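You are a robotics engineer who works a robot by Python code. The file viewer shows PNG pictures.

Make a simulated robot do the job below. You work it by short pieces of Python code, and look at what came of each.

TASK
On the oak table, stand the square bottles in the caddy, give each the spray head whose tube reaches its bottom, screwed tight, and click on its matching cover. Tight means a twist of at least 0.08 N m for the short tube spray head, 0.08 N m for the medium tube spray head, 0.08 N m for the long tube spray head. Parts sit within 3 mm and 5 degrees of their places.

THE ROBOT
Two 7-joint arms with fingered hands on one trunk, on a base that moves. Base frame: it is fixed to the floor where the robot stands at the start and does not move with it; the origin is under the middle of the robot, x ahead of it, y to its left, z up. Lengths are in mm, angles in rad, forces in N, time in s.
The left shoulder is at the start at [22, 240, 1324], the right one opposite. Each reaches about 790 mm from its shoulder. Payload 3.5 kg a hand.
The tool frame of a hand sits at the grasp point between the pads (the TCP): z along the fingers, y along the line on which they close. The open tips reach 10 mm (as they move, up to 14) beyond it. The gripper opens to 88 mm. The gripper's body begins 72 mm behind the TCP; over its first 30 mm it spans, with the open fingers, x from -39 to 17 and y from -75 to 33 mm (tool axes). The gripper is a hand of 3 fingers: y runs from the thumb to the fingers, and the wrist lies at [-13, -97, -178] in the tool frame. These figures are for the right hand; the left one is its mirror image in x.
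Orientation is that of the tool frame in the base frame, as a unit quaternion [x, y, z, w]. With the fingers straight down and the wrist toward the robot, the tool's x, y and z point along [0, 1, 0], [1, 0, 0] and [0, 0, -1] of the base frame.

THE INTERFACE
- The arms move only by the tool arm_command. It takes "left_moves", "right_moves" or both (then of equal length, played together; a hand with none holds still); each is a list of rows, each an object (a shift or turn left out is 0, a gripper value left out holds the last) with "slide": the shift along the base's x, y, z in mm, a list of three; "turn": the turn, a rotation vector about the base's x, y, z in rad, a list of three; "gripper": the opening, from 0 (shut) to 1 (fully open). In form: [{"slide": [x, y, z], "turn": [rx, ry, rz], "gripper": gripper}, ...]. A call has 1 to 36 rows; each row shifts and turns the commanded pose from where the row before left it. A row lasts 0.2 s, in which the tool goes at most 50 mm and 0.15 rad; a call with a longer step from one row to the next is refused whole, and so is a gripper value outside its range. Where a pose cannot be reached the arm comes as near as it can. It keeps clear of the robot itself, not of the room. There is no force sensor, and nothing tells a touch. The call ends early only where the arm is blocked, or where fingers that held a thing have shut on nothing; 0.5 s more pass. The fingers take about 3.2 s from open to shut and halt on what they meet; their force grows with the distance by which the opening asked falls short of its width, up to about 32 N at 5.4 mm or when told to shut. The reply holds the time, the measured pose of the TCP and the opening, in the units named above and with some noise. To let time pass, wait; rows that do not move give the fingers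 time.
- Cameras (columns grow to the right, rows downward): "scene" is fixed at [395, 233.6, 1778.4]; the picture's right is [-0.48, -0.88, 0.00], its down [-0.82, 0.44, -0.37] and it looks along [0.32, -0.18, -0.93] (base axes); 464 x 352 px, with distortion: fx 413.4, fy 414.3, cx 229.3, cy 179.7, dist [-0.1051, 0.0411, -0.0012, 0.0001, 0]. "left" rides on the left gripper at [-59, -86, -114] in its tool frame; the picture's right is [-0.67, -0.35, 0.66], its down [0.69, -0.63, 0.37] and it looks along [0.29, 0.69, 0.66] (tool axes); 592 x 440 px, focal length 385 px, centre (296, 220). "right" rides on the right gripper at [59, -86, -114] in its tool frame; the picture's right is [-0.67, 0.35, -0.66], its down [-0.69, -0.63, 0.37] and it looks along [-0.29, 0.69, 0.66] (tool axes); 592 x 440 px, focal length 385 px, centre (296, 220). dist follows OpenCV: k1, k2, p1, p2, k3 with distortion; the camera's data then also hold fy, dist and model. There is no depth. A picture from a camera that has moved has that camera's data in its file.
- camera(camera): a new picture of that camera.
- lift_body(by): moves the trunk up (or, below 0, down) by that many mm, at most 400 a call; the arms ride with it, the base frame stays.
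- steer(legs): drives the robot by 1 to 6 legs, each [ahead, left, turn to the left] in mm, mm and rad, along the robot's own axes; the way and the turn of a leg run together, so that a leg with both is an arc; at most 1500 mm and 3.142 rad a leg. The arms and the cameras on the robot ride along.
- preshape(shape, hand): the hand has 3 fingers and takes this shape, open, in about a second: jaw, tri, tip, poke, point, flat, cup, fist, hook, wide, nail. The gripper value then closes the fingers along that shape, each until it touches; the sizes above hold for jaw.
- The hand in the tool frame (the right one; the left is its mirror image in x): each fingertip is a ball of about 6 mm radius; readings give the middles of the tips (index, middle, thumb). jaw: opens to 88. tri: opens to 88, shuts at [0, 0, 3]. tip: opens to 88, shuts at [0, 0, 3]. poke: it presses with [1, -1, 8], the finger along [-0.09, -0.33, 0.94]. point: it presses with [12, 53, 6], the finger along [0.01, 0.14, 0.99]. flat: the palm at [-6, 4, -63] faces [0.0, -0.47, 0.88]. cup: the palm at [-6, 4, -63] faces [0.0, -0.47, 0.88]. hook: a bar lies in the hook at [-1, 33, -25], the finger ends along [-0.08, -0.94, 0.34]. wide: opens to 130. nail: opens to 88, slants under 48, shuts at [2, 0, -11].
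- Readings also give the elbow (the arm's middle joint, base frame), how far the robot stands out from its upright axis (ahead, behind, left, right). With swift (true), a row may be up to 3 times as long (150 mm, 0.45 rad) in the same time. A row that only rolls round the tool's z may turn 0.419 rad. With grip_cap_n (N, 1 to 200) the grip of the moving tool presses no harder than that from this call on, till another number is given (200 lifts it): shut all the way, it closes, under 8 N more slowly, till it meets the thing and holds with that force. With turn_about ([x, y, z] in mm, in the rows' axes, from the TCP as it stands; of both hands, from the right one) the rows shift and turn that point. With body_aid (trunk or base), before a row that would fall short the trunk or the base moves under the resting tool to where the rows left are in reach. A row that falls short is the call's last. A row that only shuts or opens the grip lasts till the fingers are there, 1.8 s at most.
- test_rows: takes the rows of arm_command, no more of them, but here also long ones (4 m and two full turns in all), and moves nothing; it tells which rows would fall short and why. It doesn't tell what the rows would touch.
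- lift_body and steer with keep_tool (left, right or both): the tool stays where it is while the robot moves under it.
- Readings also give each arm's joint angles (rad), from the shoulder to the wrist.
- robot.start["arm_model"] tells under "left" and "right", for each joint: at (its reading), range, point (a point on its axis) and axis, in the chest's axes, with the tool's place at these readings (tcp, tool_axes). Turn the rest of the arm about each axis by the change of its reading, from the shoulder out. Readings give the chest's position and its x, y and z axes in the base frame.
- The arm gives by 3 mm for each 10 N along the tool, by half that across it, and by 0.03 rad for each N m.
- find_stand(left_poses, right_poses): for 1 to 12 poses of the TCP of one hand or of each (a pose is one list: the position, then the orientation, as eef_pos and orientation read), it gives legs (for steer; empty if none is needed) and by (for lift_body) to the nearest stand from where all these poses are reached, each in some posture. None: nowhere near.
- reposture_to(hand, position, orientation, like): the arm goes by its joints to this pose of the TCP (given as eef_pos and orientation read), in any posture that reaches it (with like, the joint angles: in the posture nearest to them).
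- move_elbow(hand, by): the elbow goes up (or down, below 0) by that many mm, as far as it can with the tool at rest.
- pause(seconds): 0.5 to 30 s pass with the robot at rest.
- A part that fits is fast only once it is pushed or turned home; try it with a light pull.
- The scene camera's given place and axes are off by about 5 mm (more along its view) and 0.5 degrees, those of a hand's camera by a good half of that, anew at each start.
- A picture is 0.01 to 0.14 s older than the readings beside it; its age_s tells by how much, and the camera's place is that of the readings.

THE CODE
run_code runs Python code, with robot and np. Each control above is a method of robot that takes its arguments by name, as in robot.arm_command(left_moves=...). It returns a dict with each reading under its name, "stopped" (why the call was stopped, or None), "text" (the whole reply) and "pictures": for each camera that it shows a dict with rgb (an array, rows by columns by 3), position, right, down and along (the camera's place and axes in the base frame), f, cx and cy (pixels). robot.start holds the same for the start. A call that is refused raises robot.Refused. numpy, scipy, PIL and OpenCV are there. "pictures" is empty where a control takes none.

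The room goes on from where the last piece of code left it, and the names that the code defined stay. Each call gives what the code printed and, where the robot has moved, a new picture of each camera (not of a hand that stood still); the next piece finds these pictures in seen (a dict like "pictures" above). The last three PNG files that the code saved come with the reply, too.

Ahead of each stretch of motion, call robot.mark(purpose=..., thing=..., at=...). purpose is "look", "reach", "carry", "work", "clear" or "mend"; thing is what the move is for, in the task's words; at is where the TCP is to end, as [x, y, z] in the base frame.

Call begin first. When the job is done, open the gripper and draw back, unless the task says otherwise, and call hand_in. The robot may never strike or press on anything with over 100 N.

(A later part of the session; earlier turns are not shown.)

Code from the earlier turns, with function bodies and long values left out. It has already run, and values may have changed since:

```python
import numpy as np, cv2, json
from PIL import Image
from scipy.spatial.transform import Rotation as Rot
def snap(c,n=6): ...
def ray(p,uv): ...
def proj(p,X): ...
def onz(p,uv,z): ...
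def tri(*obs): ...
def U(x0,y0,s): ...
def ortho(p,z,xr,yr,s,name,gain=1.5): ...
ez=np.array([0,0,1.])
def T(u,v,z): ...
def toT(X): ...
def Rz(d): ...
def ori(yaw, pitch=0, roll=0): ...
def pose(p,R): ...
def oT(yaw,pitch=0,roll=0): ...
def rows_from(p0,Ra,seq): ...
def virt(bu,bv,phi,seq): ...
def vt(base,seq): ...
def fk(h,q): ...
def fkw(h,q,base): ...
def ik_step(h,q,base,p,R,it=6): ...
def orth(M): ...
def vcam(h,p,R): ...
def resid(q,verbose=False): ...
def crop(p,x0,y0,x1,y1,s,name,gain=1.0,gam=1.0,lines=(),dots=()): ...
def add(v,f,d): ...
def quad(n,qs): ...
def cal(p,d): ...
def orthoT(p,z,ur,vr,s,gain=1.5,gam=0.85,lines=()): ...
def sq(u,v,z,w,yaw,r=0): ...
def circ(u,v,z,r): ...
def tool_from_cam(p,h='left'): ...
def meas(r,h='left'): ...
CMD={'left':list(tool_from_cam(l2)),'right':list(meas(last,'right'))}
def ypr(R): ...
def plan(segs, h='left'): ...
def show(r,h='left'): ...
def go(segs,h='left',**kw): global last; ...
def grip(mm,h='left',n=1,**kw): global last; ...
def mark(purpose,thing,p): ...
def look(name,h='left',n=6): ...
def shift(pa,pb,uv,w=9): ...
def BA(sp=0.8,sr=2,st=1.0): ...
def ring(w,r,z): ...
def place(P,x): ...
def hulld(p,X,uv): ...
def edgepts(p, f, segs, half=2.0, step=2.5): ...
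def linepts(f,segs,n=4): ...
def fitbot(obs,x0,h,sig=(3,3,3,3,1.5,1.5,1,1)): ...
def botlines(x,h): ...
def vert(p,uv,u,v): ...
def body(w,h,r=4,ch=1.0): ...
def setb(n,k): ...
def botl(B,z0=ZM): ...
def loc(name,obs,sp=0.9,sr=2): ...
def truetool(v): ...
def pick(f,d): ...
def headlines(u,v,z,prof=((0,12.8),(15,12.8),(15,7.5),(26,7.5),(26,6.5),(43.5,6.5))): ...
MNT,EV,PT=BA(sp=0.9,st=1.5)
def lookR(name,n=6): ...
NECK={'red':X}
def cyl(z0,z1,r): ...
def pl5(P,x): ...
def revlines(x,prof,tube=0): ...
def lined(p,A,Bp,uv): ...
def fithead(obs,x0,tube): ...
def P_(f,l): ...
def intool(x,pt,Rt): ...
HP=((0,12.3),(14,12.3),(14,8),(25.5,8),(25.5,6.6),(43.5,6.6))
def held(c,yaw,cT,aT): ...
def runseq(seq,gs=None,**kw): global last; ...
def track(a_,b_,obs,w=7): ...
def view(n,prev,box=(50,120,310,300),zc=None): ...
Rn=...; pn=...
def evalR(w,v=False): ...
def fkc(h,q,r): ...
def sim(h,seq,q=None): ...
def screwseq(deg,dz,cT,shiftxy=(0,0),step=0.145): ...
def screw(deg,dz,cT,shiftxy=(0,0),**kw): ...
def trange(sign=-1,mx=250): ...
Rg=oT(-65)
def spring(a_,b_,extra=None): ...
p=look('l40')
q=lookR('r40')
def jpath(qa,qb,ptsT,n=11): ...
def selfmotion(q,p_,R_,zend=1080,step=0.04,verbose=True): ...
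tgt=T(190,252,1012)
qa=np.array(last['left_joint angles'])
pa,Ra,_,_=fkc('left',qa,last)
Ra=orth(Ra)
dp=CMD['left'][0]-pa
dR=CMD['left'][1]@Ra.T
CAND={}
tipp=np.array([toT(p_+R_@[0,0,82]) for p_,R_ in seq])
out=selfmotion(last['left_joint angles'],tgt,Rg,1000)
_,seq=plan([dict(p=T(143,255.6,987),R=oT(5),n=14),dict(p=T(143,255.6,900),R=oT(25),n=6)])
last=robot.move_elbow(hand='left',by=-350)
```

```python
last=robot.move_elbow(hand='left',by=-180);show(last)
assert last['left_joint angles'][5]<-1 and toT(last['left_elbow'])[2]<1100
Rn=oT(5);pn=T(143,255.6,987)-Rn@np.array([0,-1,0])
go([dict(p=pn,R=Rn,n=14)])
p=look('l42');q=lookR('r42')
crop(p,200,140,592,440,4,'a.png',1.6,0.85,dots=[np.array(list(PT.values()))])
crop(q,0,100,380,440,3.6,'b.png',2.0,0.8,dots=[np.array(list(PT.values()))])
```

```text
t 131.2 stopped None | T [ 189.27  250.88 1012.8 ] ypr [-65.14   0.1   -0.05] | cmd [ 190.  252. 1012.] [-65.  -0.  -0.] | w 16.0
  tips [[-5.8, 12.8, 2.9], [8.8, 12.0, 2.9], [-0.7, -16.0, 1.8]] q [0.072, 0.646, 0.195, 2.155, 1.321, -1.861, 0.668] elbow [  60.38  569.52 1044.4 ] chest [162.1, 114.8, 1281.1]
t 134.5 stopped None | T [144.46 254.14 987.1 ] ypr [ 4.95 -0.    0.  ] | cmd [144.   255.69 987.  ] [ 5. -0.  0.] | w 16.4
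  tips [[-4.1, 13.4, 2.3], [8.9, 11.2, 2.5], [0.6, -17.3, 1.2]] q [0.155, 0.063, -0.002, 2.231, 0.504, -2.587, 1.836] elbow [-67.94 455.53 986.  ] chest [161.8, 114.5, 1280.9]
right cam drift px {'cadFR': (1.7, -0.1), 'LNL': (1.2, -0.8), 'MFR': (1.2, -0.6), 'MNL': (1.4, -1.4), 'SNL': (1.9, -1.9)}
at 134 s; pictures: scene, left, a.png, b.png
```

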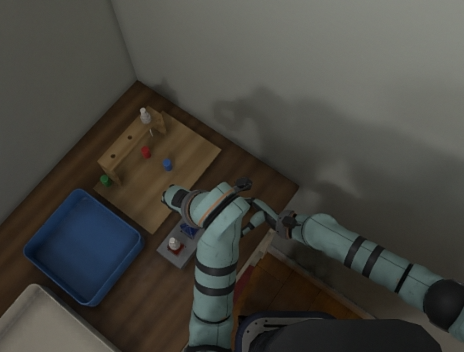

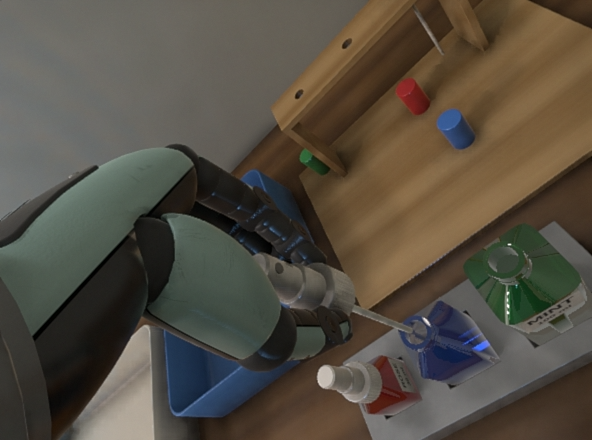

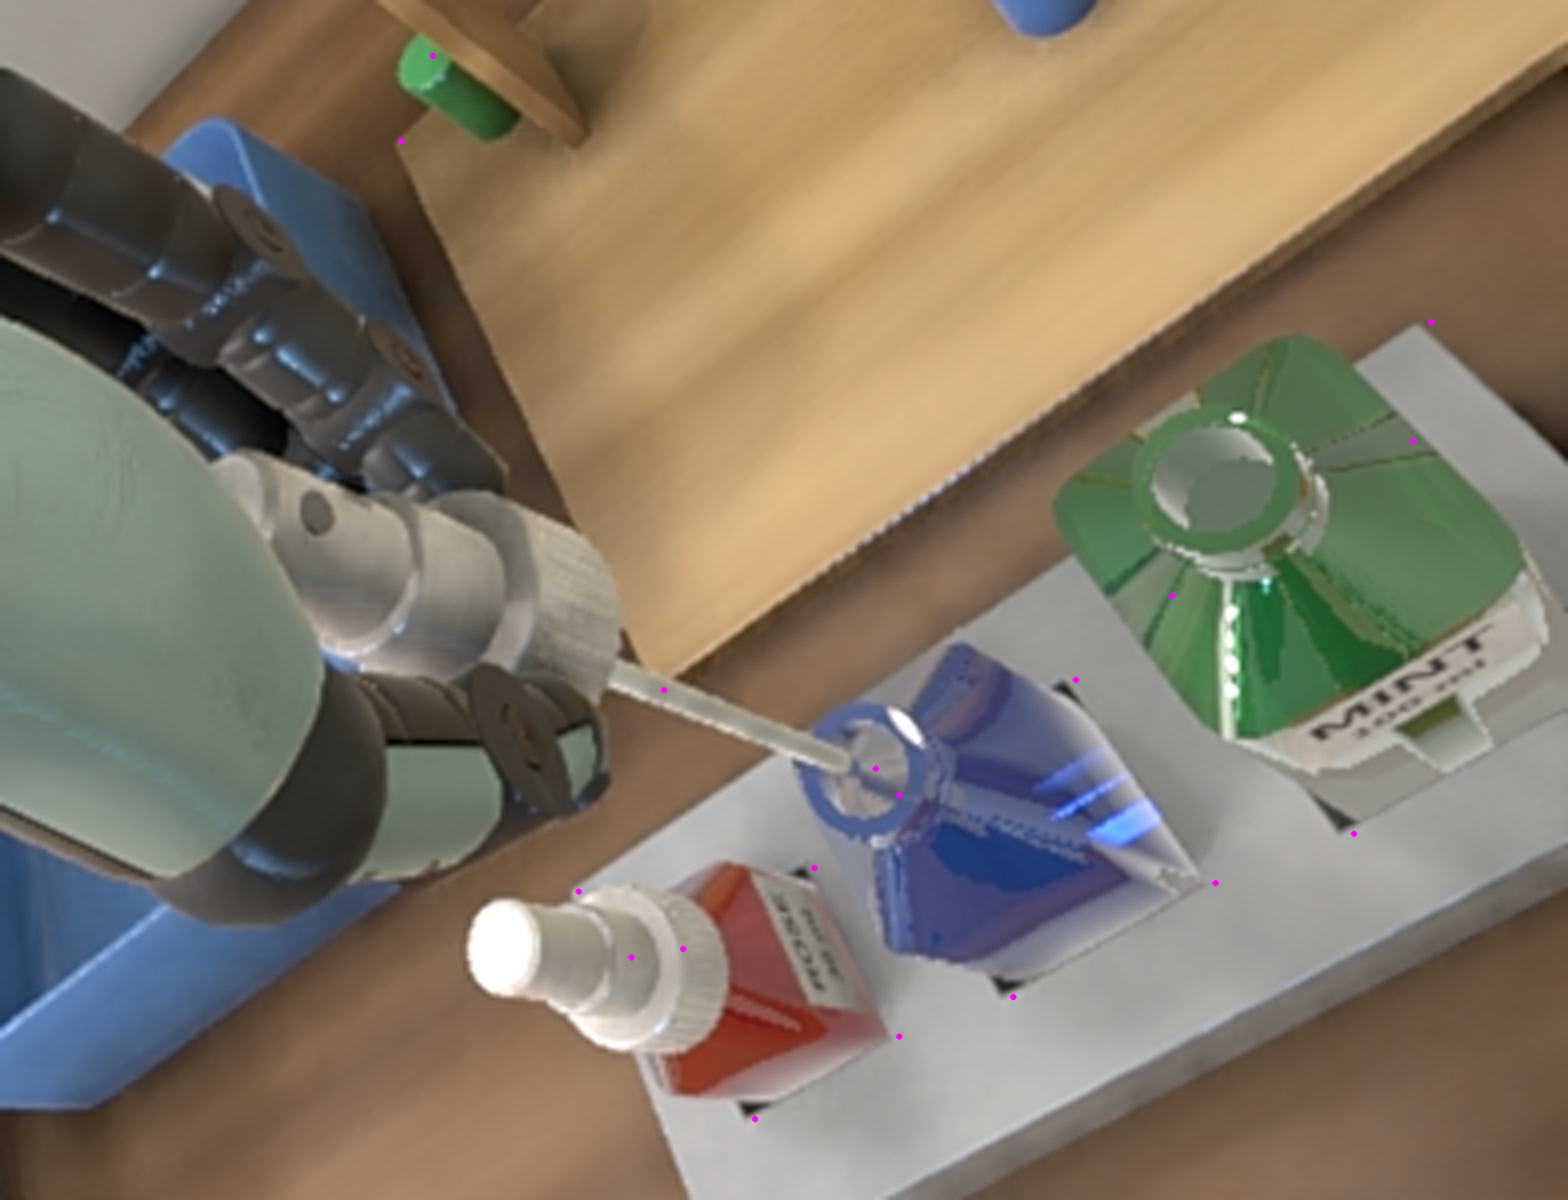

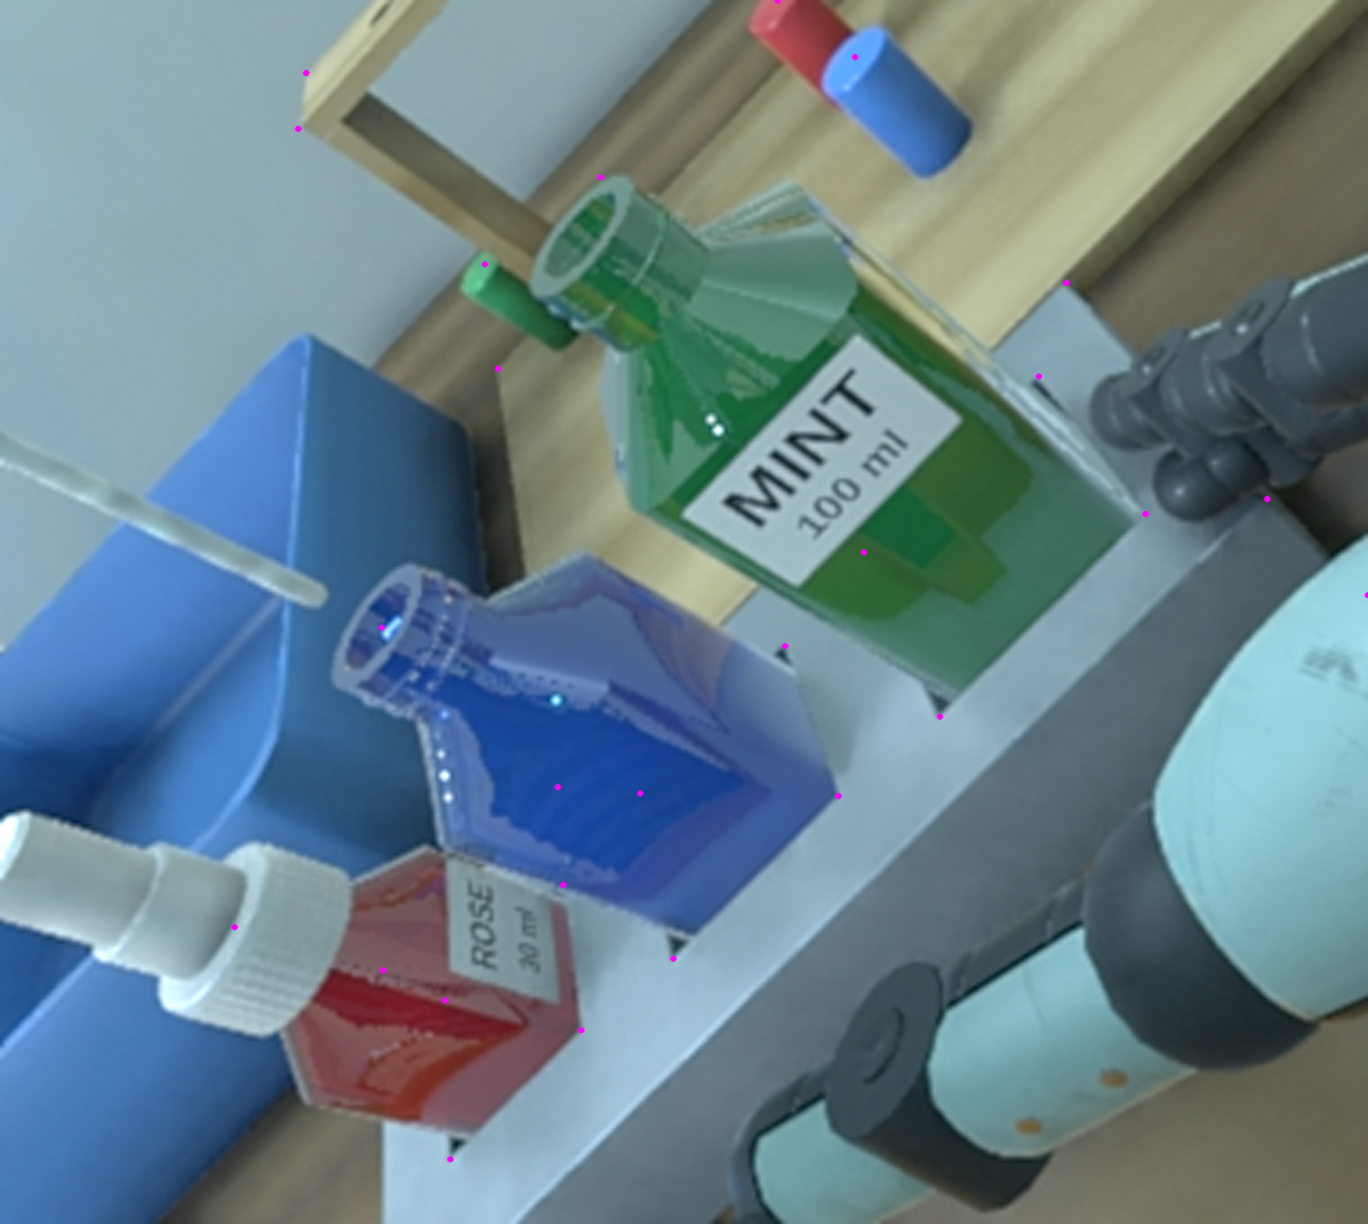

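```python
f=U(200,140,4);g=U(0,100,3.6)
ol=pick(f,{'cadFR':(1419,323),'LNL':(1341,835),'MNR':(1204,881),'MNL':(1003,998),'MFR':(1066,680),'SNR':(889,1038),'SNL':(746,1119),'SFR':(805,868),'matFL':(395,147)})
p=loc('l42',ol);pt,Rt=truetool('l42');print(toT(pt),ypr(Rt))
for k,a_,b_ in(('blue',(865,770),(381,629)),('green',(1213,481),(583,236)),('tip',(845,765),(320,596))):
    X,e=tri((p,f(*a_)),(q,g(*b_)));print(k,toT(X),e);NECK[k]=X
print('red head top',toT(onz(p,f(501,946),913.4)))
obs=[('collar',p,P_(f,[(440,495),(480,493),(530,509),(580,535),(608,570),(620,615),(615,655)])),('act',p,P_(f,[(265,454),(320,474),(365,492)])),
('tube',p,P_(f,[(625,677),(700,708),(780,740)])),('tip',p,f(845,765)),
('tube',q,P_(g,[(5,452),(100,495),(200,541),(280,578)])),('tip',q,g(320,596))]
xh=fithead(obs,[143,255,976],69.5)
cT,aT=intool(xh,pt,Rt);print(cT,aT*57.3)
crop(p,245,240,435,360,8,'a.png',1.6,0.85,lines=revlines(xh,HP,xh[7]))
```

```text
l42 loc [ 1.2   0.04 -0.52  1.51  1.07  0.34] rms 0.31
[144.23 254.33 986.48] [ 4.93 -0.11 -0.  ]
blue [142.78 255.59 895.73] [array([-0.1,  0.2]), array([ 0.1, -0.2])]
green [142.29 195.37 912.11] [array([ 0.1, -0. ]), array([-0.1,  0.1])]
tip [141.06 254.25 905.61] [array([ 0.2, -0.2]), array([-0.2,  0.3])]
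red head top [143.57 310.38 913.4 ]
head u v z tu tv rc ra L [142.88 254.94 974.93  -0.46   1.52  11.84   6.67  69.45] sd [0.41 0.32 0.64 0.27 0.35 0.14 0.15 0.57] rms 0.43
[ 0.72 -1.27 11.56] [-0.32 -1.45 57.28]
at 134 s; pictures: a.png
```

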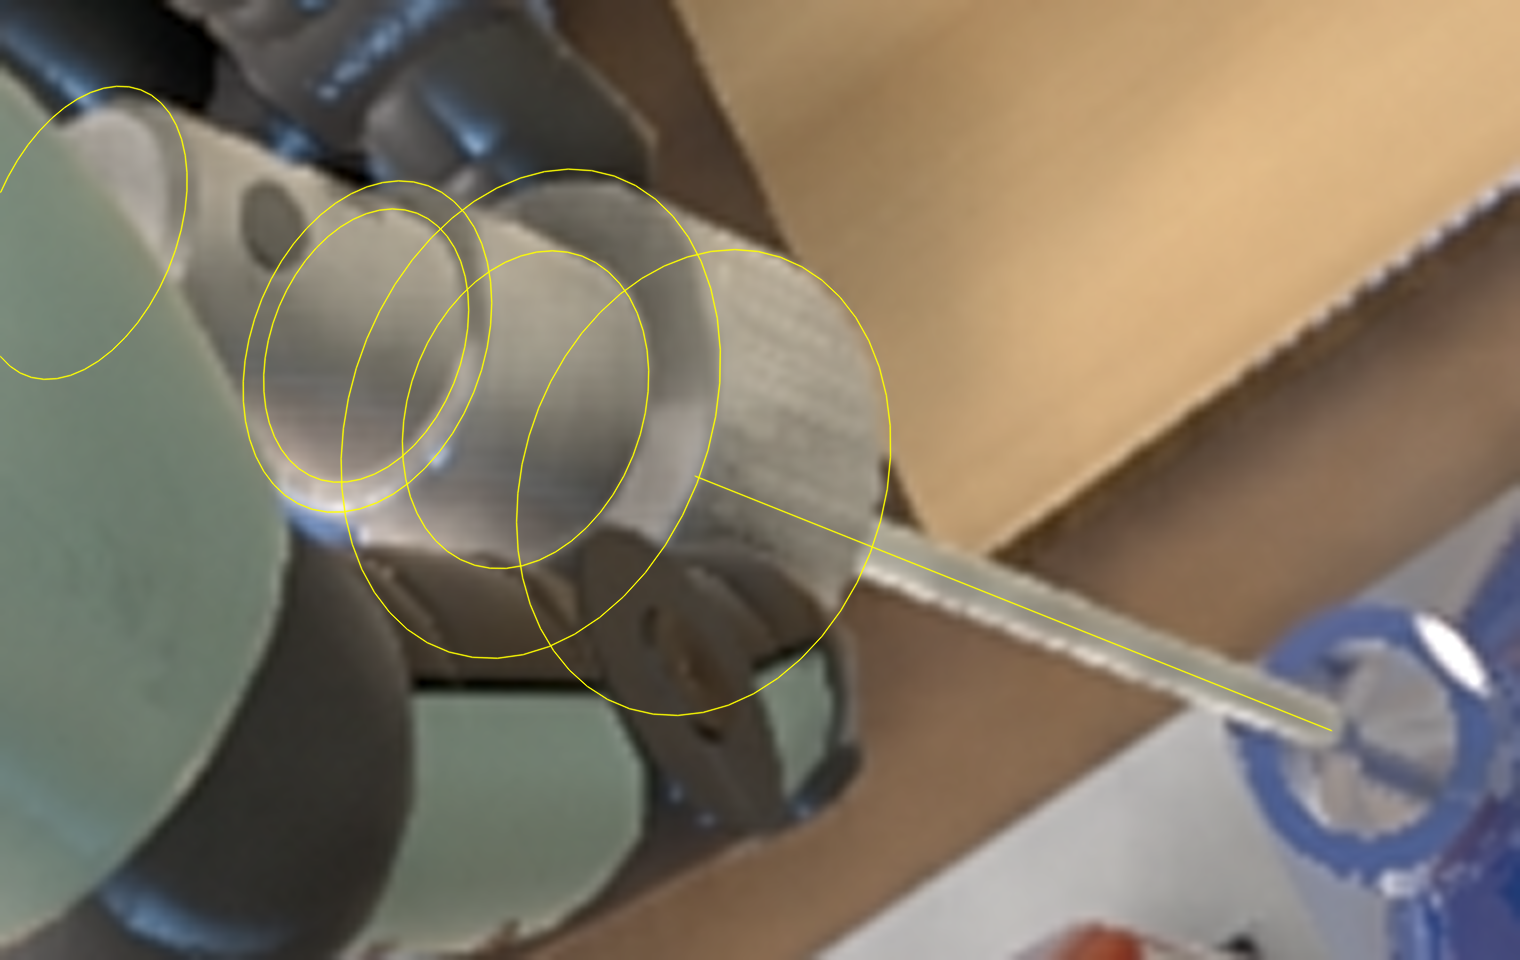

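```python
CMD['left']=[pt,Rt]
pm,Rm=held(NECK['blue']+79*ez,5,cT,aT);pn,Rn=held(NECK['blue']-8*ez,25,cT,aT)
go([dict(p=pm,R=Rm,n=3),dict(p=pn,R=Rn,n=11,ov=3)])
p,q=view(43,'l42',box=(0,100,380,400),zc=(142.8,255.6,889.2))
def simplan(degs):
    sv=CMD['left'];q_=None;y=ypr(sv[1])[0]
    for d in degs:
        seq=screwseq(d,0,cT);rs=sim('left',seq,q_);q_=rs[-1][0];CMD['left']=list(seq[-1]);y+=d
        Q=np.array([o_[0] for o_ in rs]);print('  to',round(y),q_,'elbow',rs[-1][1].round(),'max q6',Q[:,5].max().round(2),'max q5',Q[:,4].max().round(2),'max step',abs(np.diff(Q,axis=0)).max().round(2))
    CMD['left']=sv;return q_
for pl in([-355,220,-220,200],[-355,355,-220,100],[-300,300,-260,150]): print(pl);simplan(pl)
```

```text
t 137.2 stopped None | T [144.13 257.17 899.8 ] ypr [24.72  1.58  0.7 ] | cmd [143.99 255.3  899.31] [25.    1.45  0.32] | w 15.4
  tips [[-5.7, 13.1, 2.6], [9.0, 12.0, 2.9], [1.0, -16.1, 2.9]] q [0.101, 0.054, -0.087, 1.946, 0.279, -2.429, 2.185] elbow [-76.78 462.8  981.7 ] chest [161.7, 114.7, 1280.9]
right cam drift px {'cadFR': (2.0, -1.2), 'LNL': (1.9, -1.3), 'MFR': (1.6, -0.6), 'MNL': (1.8, -1.9), 'SNL': (2.3, -2.6)}
[-355, 220, -220, 200]
  to -330 [ 0.53  0.87 -0.91  1.92  1.66 -2.74 -2.72] elbow [ 134.  487. 1111.] max q6 -0.54 max q5 2.48 max step 0.35
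  to -110 [ 0.34  1.35 -0.85  1.86  1.79 -0.61 -0.52] elbow [ 159.  599. 1209.] max q6 -0.61 max q5 2.48 max step 0.18
  to -330 [ 0.51  0.85 -0.88  1.92  1.67 -2.78 -2.71] elbow [ 130.  490. 1104.] max q6 -0.66 max q5 2.48 max step 0.19
  to -130 [ 0.36  1.26 -0.77  1.72  2.12 -0.96 -0.93] elbow [ 158.  583. 1188.] max q6 -0.96 max q5 2.48 max step 0.18
[-355, 355, -220, 100]
  to -330 [ 0.53  0.87 -0.91  1.92  1.66 -2.74 -2.72] elbow [ 134.  487. 1111.] max q6 -0.54 max q5 2.48 max step 0.35
  to 25 [ 0.12  0.18 -0.17  1.93  0.51 -2.55  2.41] elbow [-47. 480. 988.] max q6 -0.5 max q5 2.48 max step 0.39
  to -195 [ 0.85  1.08 -1.21  1.38  2.53 -1.74 -1.6 ] elbow [ 177.  470. 1200.] max q6 -0.35 max q5 2.53 max step 0.48
  to -95 [ 0.63  1.46 -1.3   1.97  1.06 -0.31  0.34] elbow [ 174.  580. 1253.] max q6 -0.25 max q5 2.53 max step 0.6
[-300, 300, -260, 150]
  to -275 [ 0.86  0.89 -1.18  1.56  2.28 -2.52 -2.  ] elbow [ 159.  426. 1169.] max q6 -0.54 max q5 2.48 max step 0.33
  to 25 [ 0.12  0.2  -0.19  1.93  0.55 -2.58  2.45] elbow [-42. 483. 989.] max q6 -0.47 max q5 2.48 max step 0.4
  to -235 [ 0.98  0.97 -1.34  1.38  2.47 -2.08 -1.86] elbow [ 171.  424. 1201.] max q6 -0.33 max q5 2.54 max step 0.52
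  to -85 [ 0.47  1.44 -1.12  2.03  0.77 -0.47  0.79] elbow [ 167.  593. 1236.] max q6 -0.24 max q5 2.54 max step 0.71
at 137 s; pictures: scene, left, a.png, b.png
```

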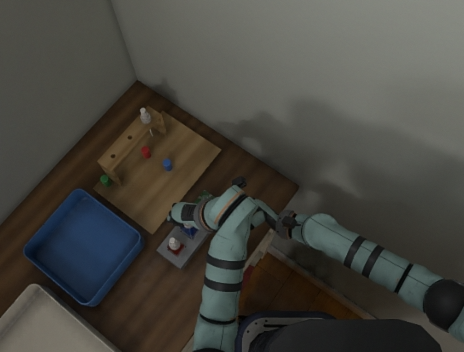

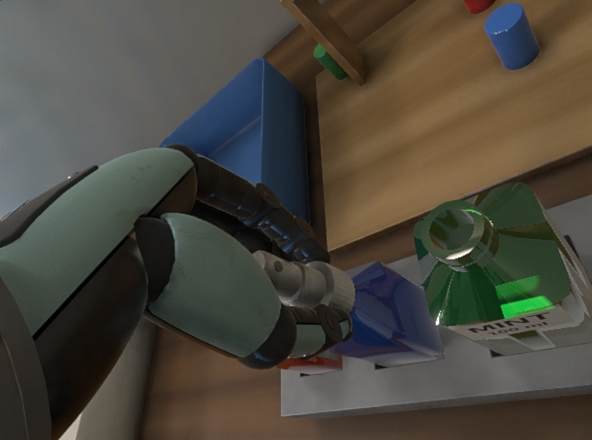

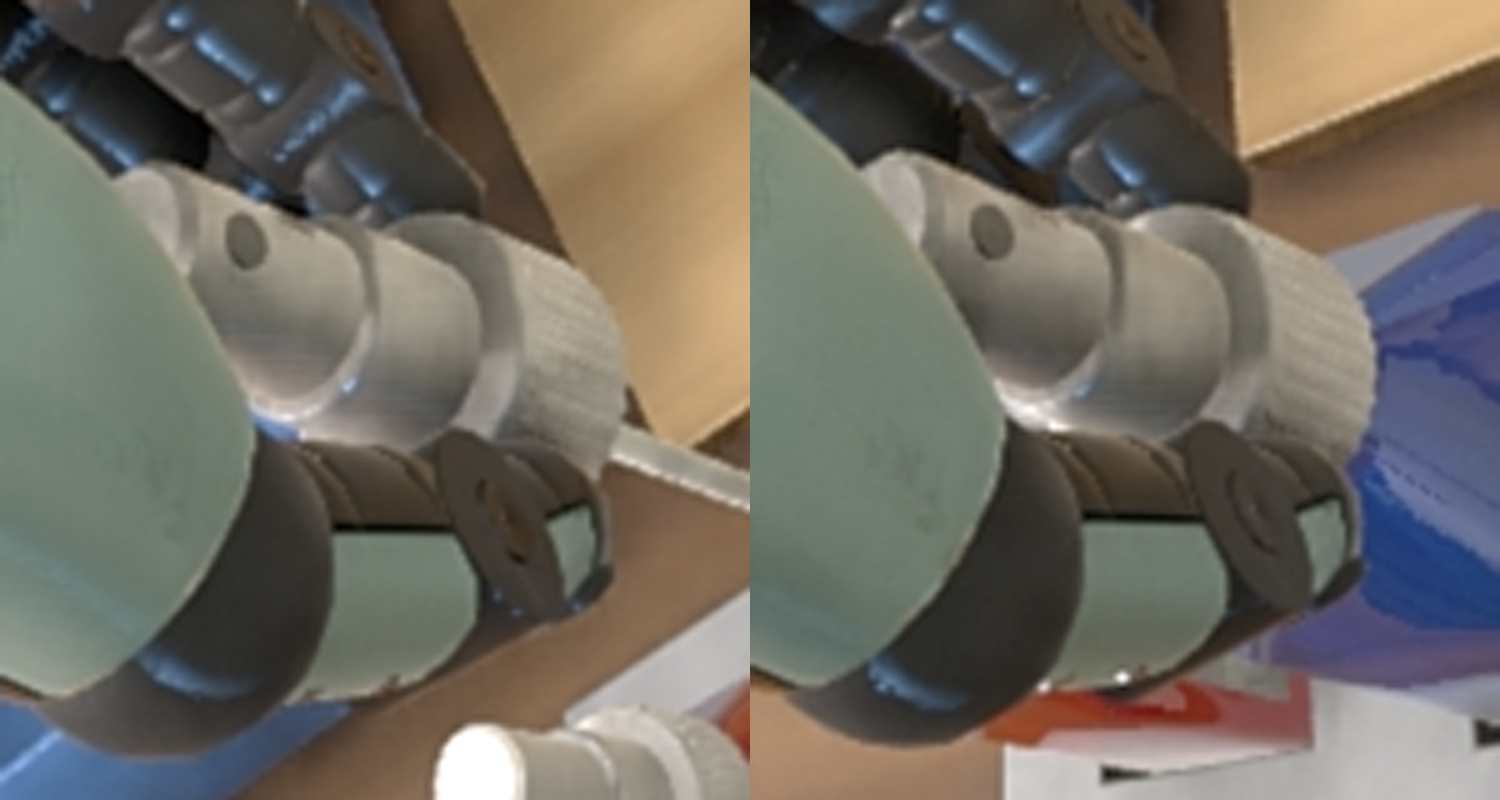

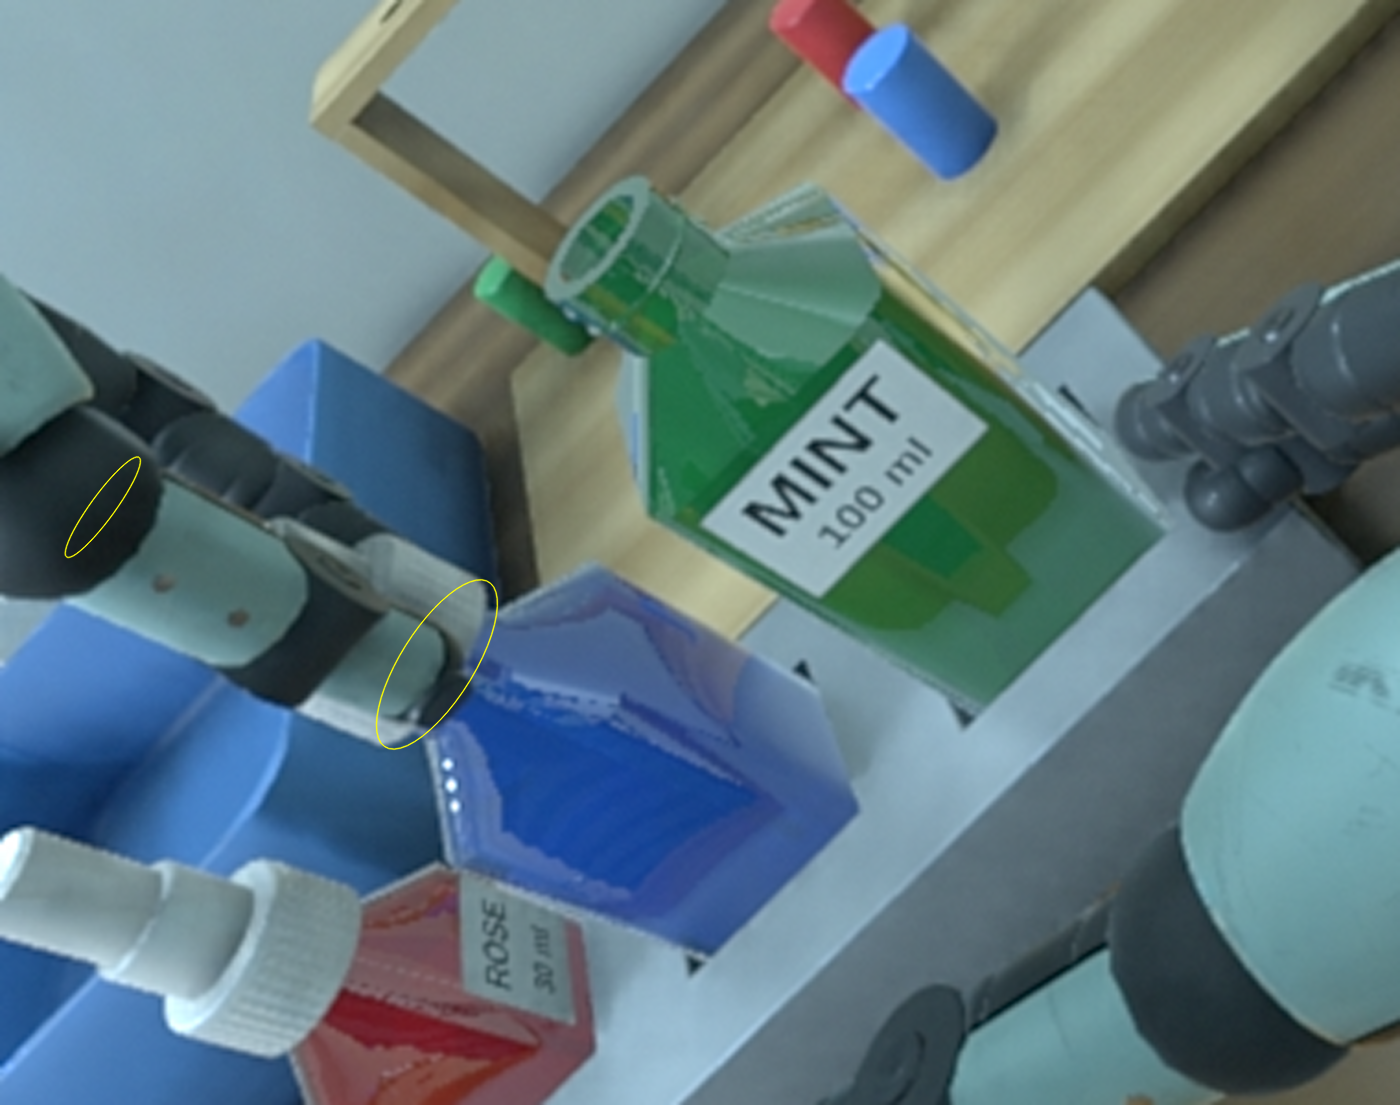

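```python
import inspect
print(cT,aT, toT(CMD['left'][0]), ypr(CMD['left'][1]))
```

```text
[ 0.72 -1.27 11.56] [-0.01 -0.03  1.  ] [143.99 255.3  899.31] [25.    1.45  0.32]
at 137 s; pictures: none, as the robot has not moved
```

```python
simplan([-177,-178,220,-190])
p,q=view(44,'l43',box=(0,100,380,400),zc=(142.8,255.6,890))
Image.fromarray(p['rgb'].astype(np.uint8)).resize((1184,880)).save('c.png')
print(toT(CMD['left'][0]+CMD['left'][1]@cT))
```

```text
to -152 [ 0.51  1.2  -0.86  1.58  2.33 -1.28 -1.2 ] elbow [ 166.  549. 1184.] max q6 -0.55 max q5 2.33 max step 0.33
  to -330 [ 0.53  0.86 -0.91  1.92  1.66 -2.74 -2.72] elbow [ 134.  488. 1110.] max q6 -1.34 max q5 2.48 max step 0.16
  to -110 [ 0.33  1.35 -0.85  1.86  1.78 -0.61 -0.52] elbow [ 158.  599. 1208.] max q6 -0.61 max q5 2.48 max step 0.18
  to -300 [ 0.78  0.89 -1.13  1.72  2.1  -2.67 -2.2 ] elbow [ 155.  441. 1153.] max q6 -0.67 max q5 2.48 max step 0.19
right cam drift px {'cadFR': (1.9, -1.2), 'LNL': (1.9, -1.2), 'MFR': (1.6, -0.6), 'MNL': (1.8, -1.8), 'SNL': (2.3, -2.6)}
[142.78 255.59 887.73]
at 137 s; pictures: a.png, b.png, c.png
```

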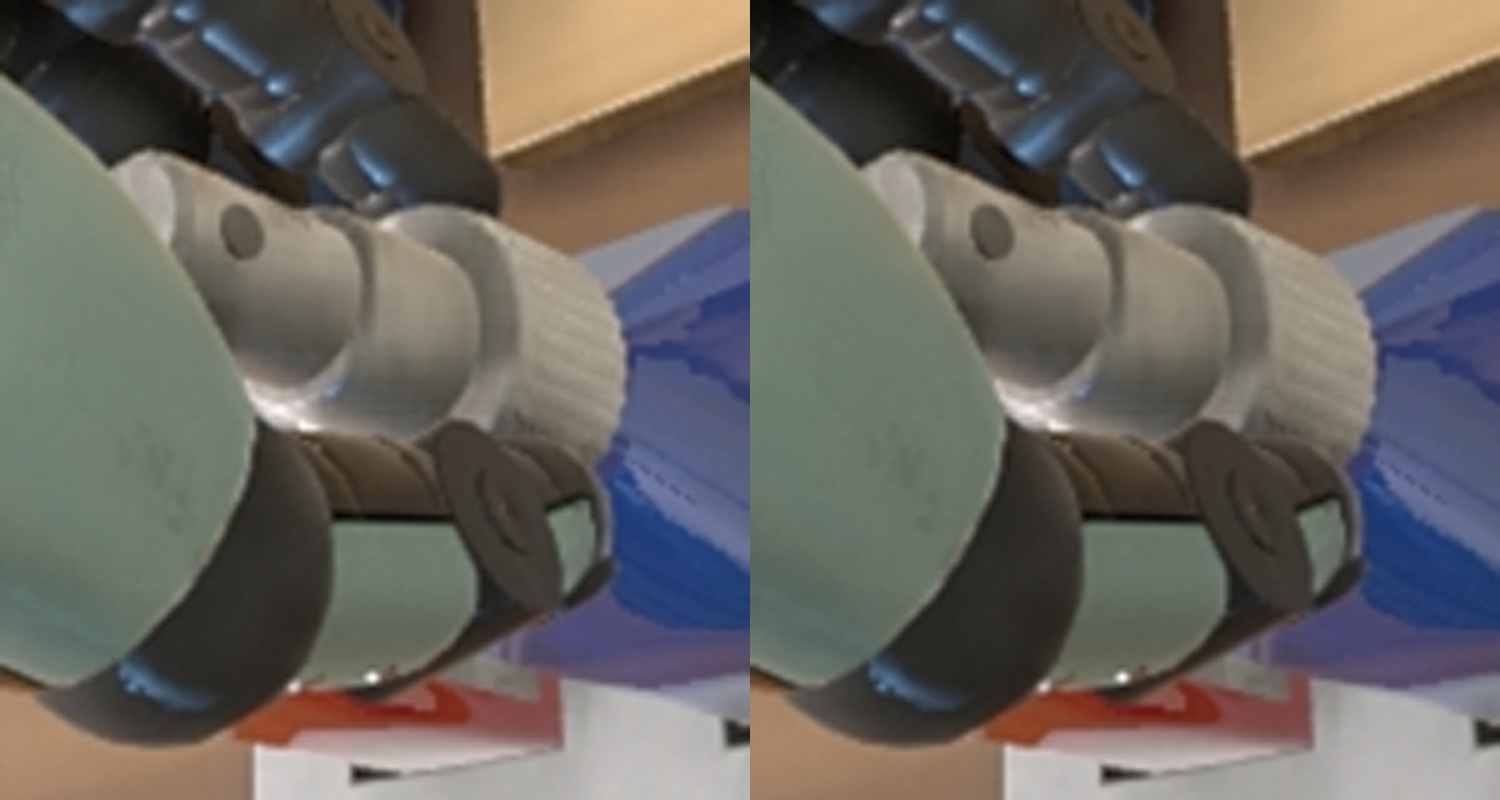

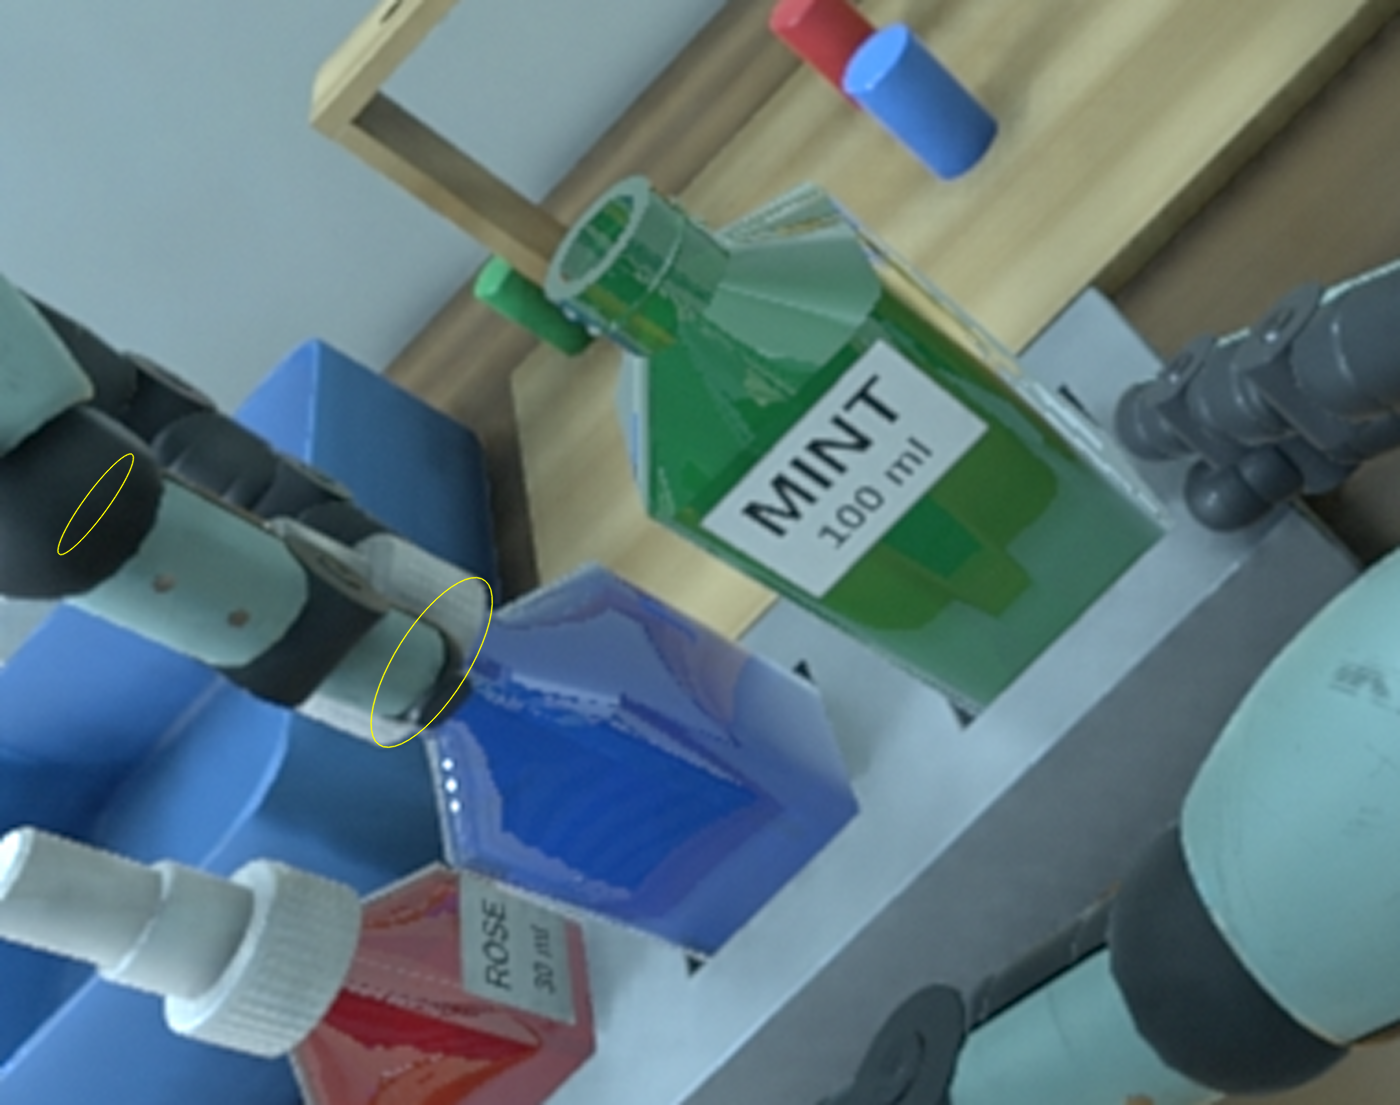

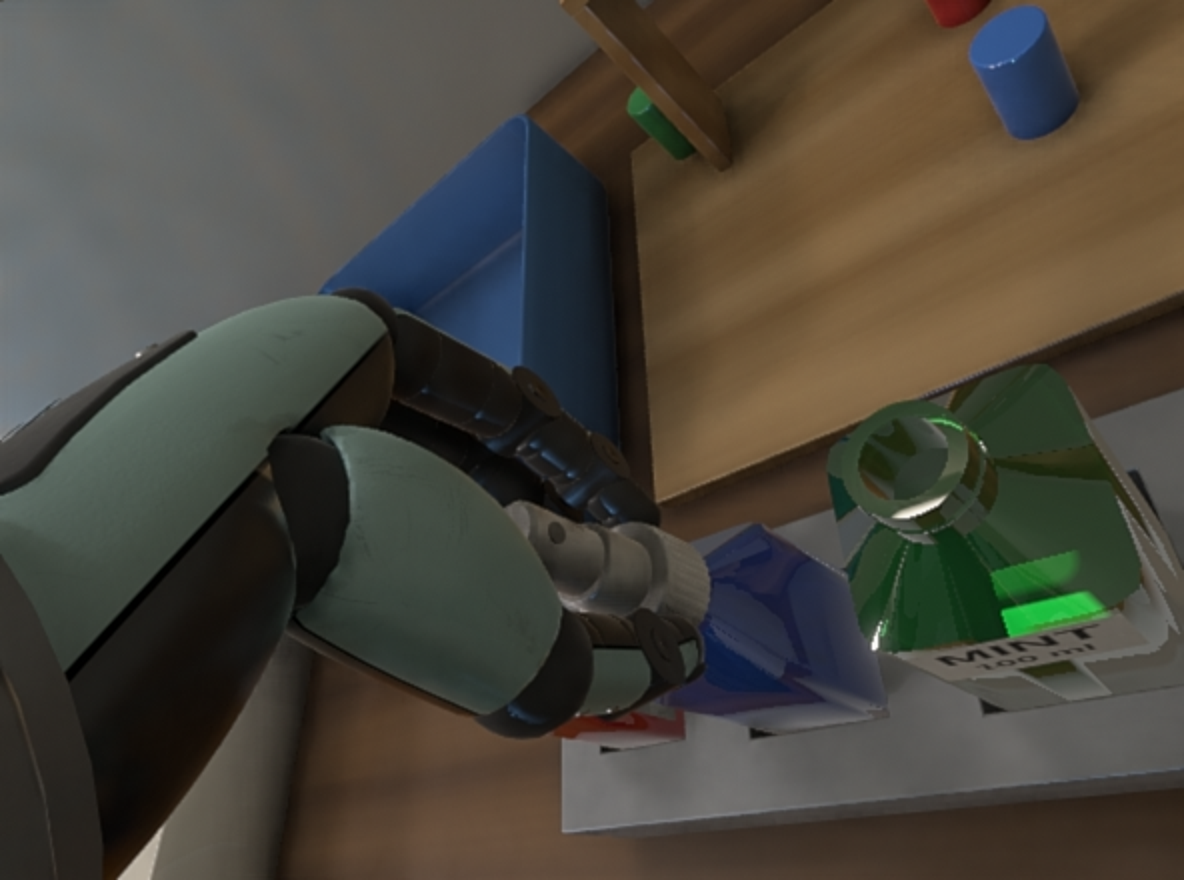

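```python
pR,RR=CMD['right']
print('right wrist',toT(pR+RR@[-13,-97,-178]),'cam',toT(pR+RR@[59,-86,-114]),'knuckle',toT(pR+RR@[0,45,-80]), 'elbow', toT(np.array(last['right_elbow'])) if 'right_elbow' in last else [k for k in last if 'elb' in k])
for y in range(25,-340,-45):
    R=oT(y);p=T(142.8,255.6,897)
    print(y,'cam',toT(p+R@[-59,-86,-114]).round(),'wrist',toT(p+R@[13,-97,-178]).round())
```

```text
right wrist [-100.76  114.11  917.65] cam [-27.66 154.06 967.26] knuckle [ 62.93 102.11 862.89] elbow [-365.77  129.21 1031.1 ]
25 cam [  90.  166. 1011.] wrist [  49.  226. 1075.]
-20 cam [  42.  230. 1011.] wrist [  56.  301. 1075.]
-65 cam [  53.  309. 1011.] wrist [ 114.  349. 1075.]
-110 cam [ 117.  357. 1011.] wrist [ 188.  342. 1075.]
-155 cam [ 196.  345. 1011.] wrist [ 236.  285. 1075.]
-200 cam [ 244.  282. 1011.] wrist [ 230.  210. 1075.]
-245 cam [ 233.  203. 1011.] wrist [ 172.  162. 1075.]
-290 cam [ 169.  155. 1011.] wrist [  97.  169. 1075.]
-335 cam [  90.  166. 1011.] wrist [  49.  226. 1075.]
at 137 s; pictures: none, as the robot has not moved
```

```python
mark('work','medium tube spray head',T(142.8,255.6,894))
screw(-50,-1.5,cT) if False else None
# first half turn; light press comes in over the first rows
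p0,Ra=CMD['left']
seq=screwseq(-177,-0.7,cT)
seq=[(p_-ez*1.3*min(1,(i+1)/3),R_) for i,(p_,R_) in enumerate(seq)]
runseq(seq)
p,q=view(45,'l44',box=(0,180,260,400),zc=(142.8,255.6,888.5))
```

```text
t 142.3 stopped None | T [141.52 257.74 899.7 ] ypr [-152.02    1.49    0.61] | cmd [141.55 255.83 897.31] [-152.      1.45    0.32] | w 16.9
  tips [[-4.8, 13.2, 2.7], [9.0, 12.0, 2.9], [1.8, -16.4, 2.2]] q [0.463, 1.19, -0.789, 1.607, 2.299, -1.311, -1.168] elbow [ 164.19  555.85 1177.5 ] chest [161.7, 116.2, 1279.5]
right cam drift px {'cadFR': (0.5, 0.2), 'LNL': (0.3, 0.5), 'MFR': (0.4, -0.5), 'MNL': (0.3, -0.1), 'SNL': (0.5, -0.4)}
at 142 s; pictures: scene, left, a.png, b.png
```

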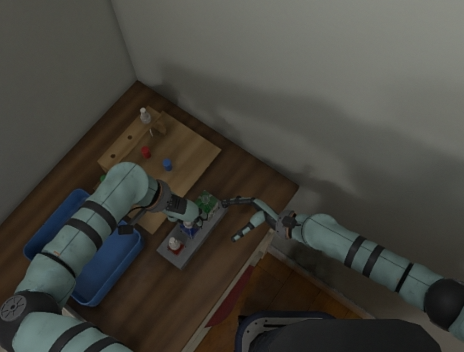

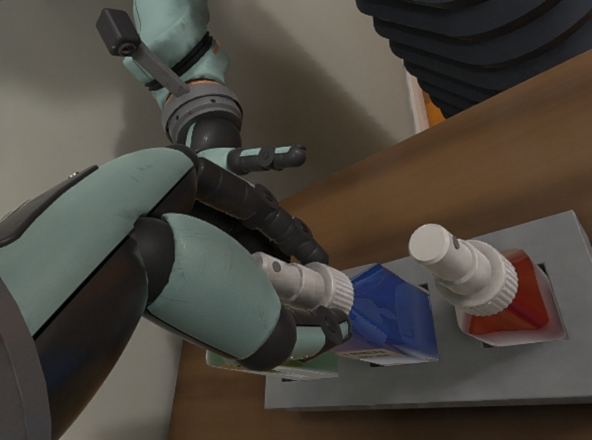

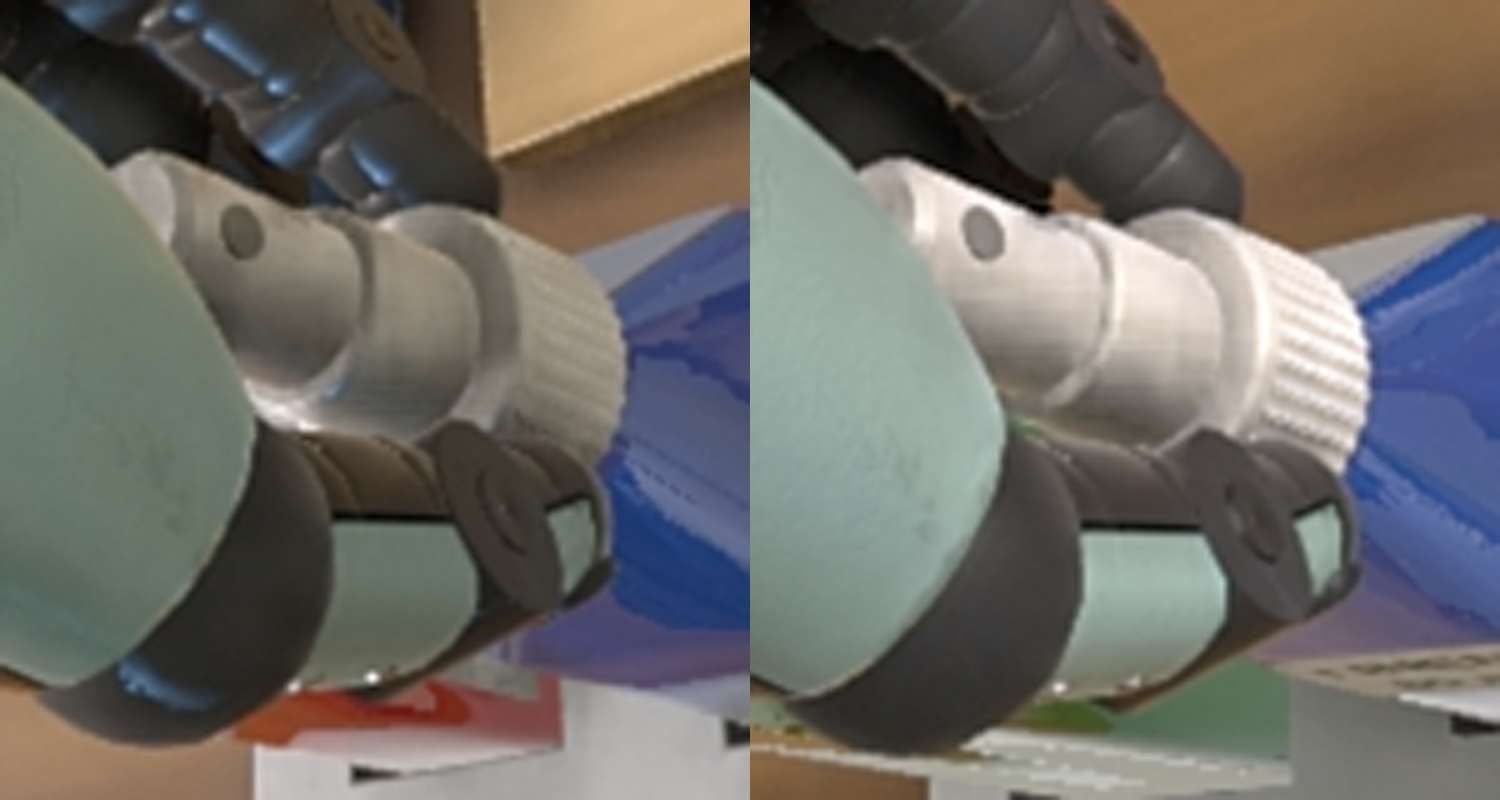

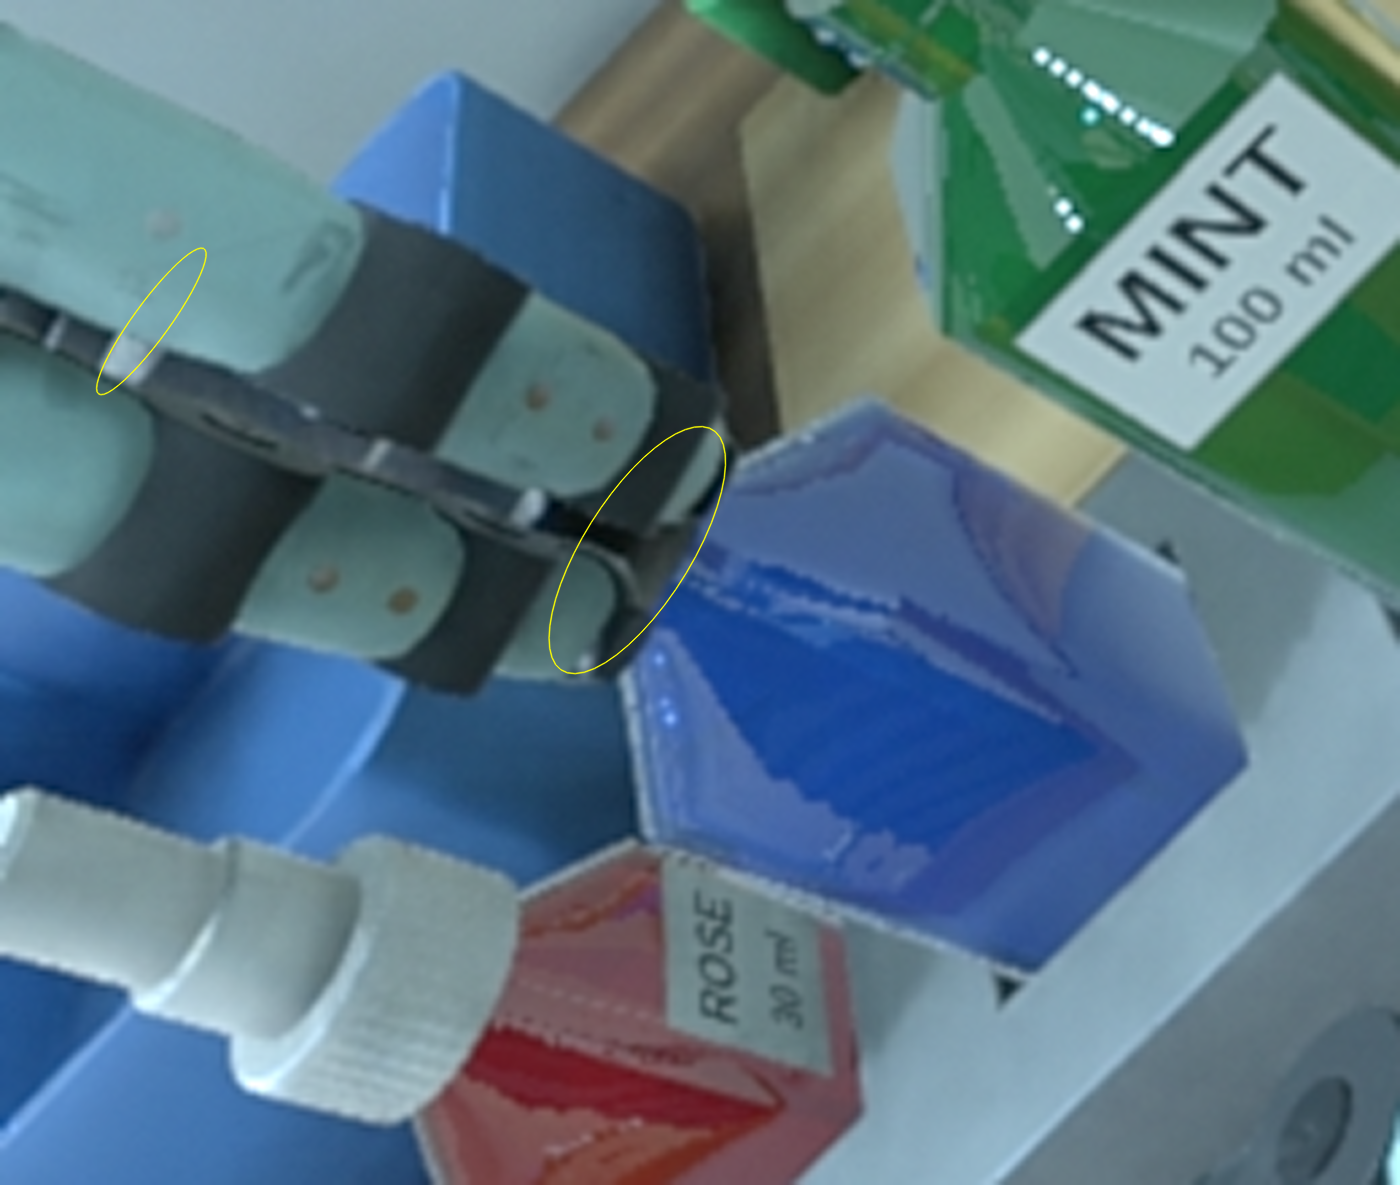

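```python
screw(-178,-1.0,cT)
p,q=view(46,'l45',box=(0,180,260,400),zc=(142.8,255.6,887.5))
```

```text
t 147.4 stopped None | T [145.29 255.19 899.2 ] ypr [29.69  1.68  0.77] | cmd [144.02 255.41 896.31] [30.    1.45  0.32] | w 16.9
  tips [[-5.1, 14.3, 2.8], [9.0, 12.0, 2.9], [0.5, -16.3, 1.9]] q [0.714, 0.962, -1.161, 1.937, 1.656, -2.505, -2.735] elbow [ 157.88  467.14 1152.  ] chest [163.3, 114.8, 1280.9]
right cam drift px {'cadFR': (0.7, -0.0), 'LNL': (0.6, -0.5), 'MFR': (0.7, -0.5), 'MNL': (0.7, -1.0), 'SNL': (1.1, -1.6)}
at 147 s; pictures: scene, left, a.png, b.png
```

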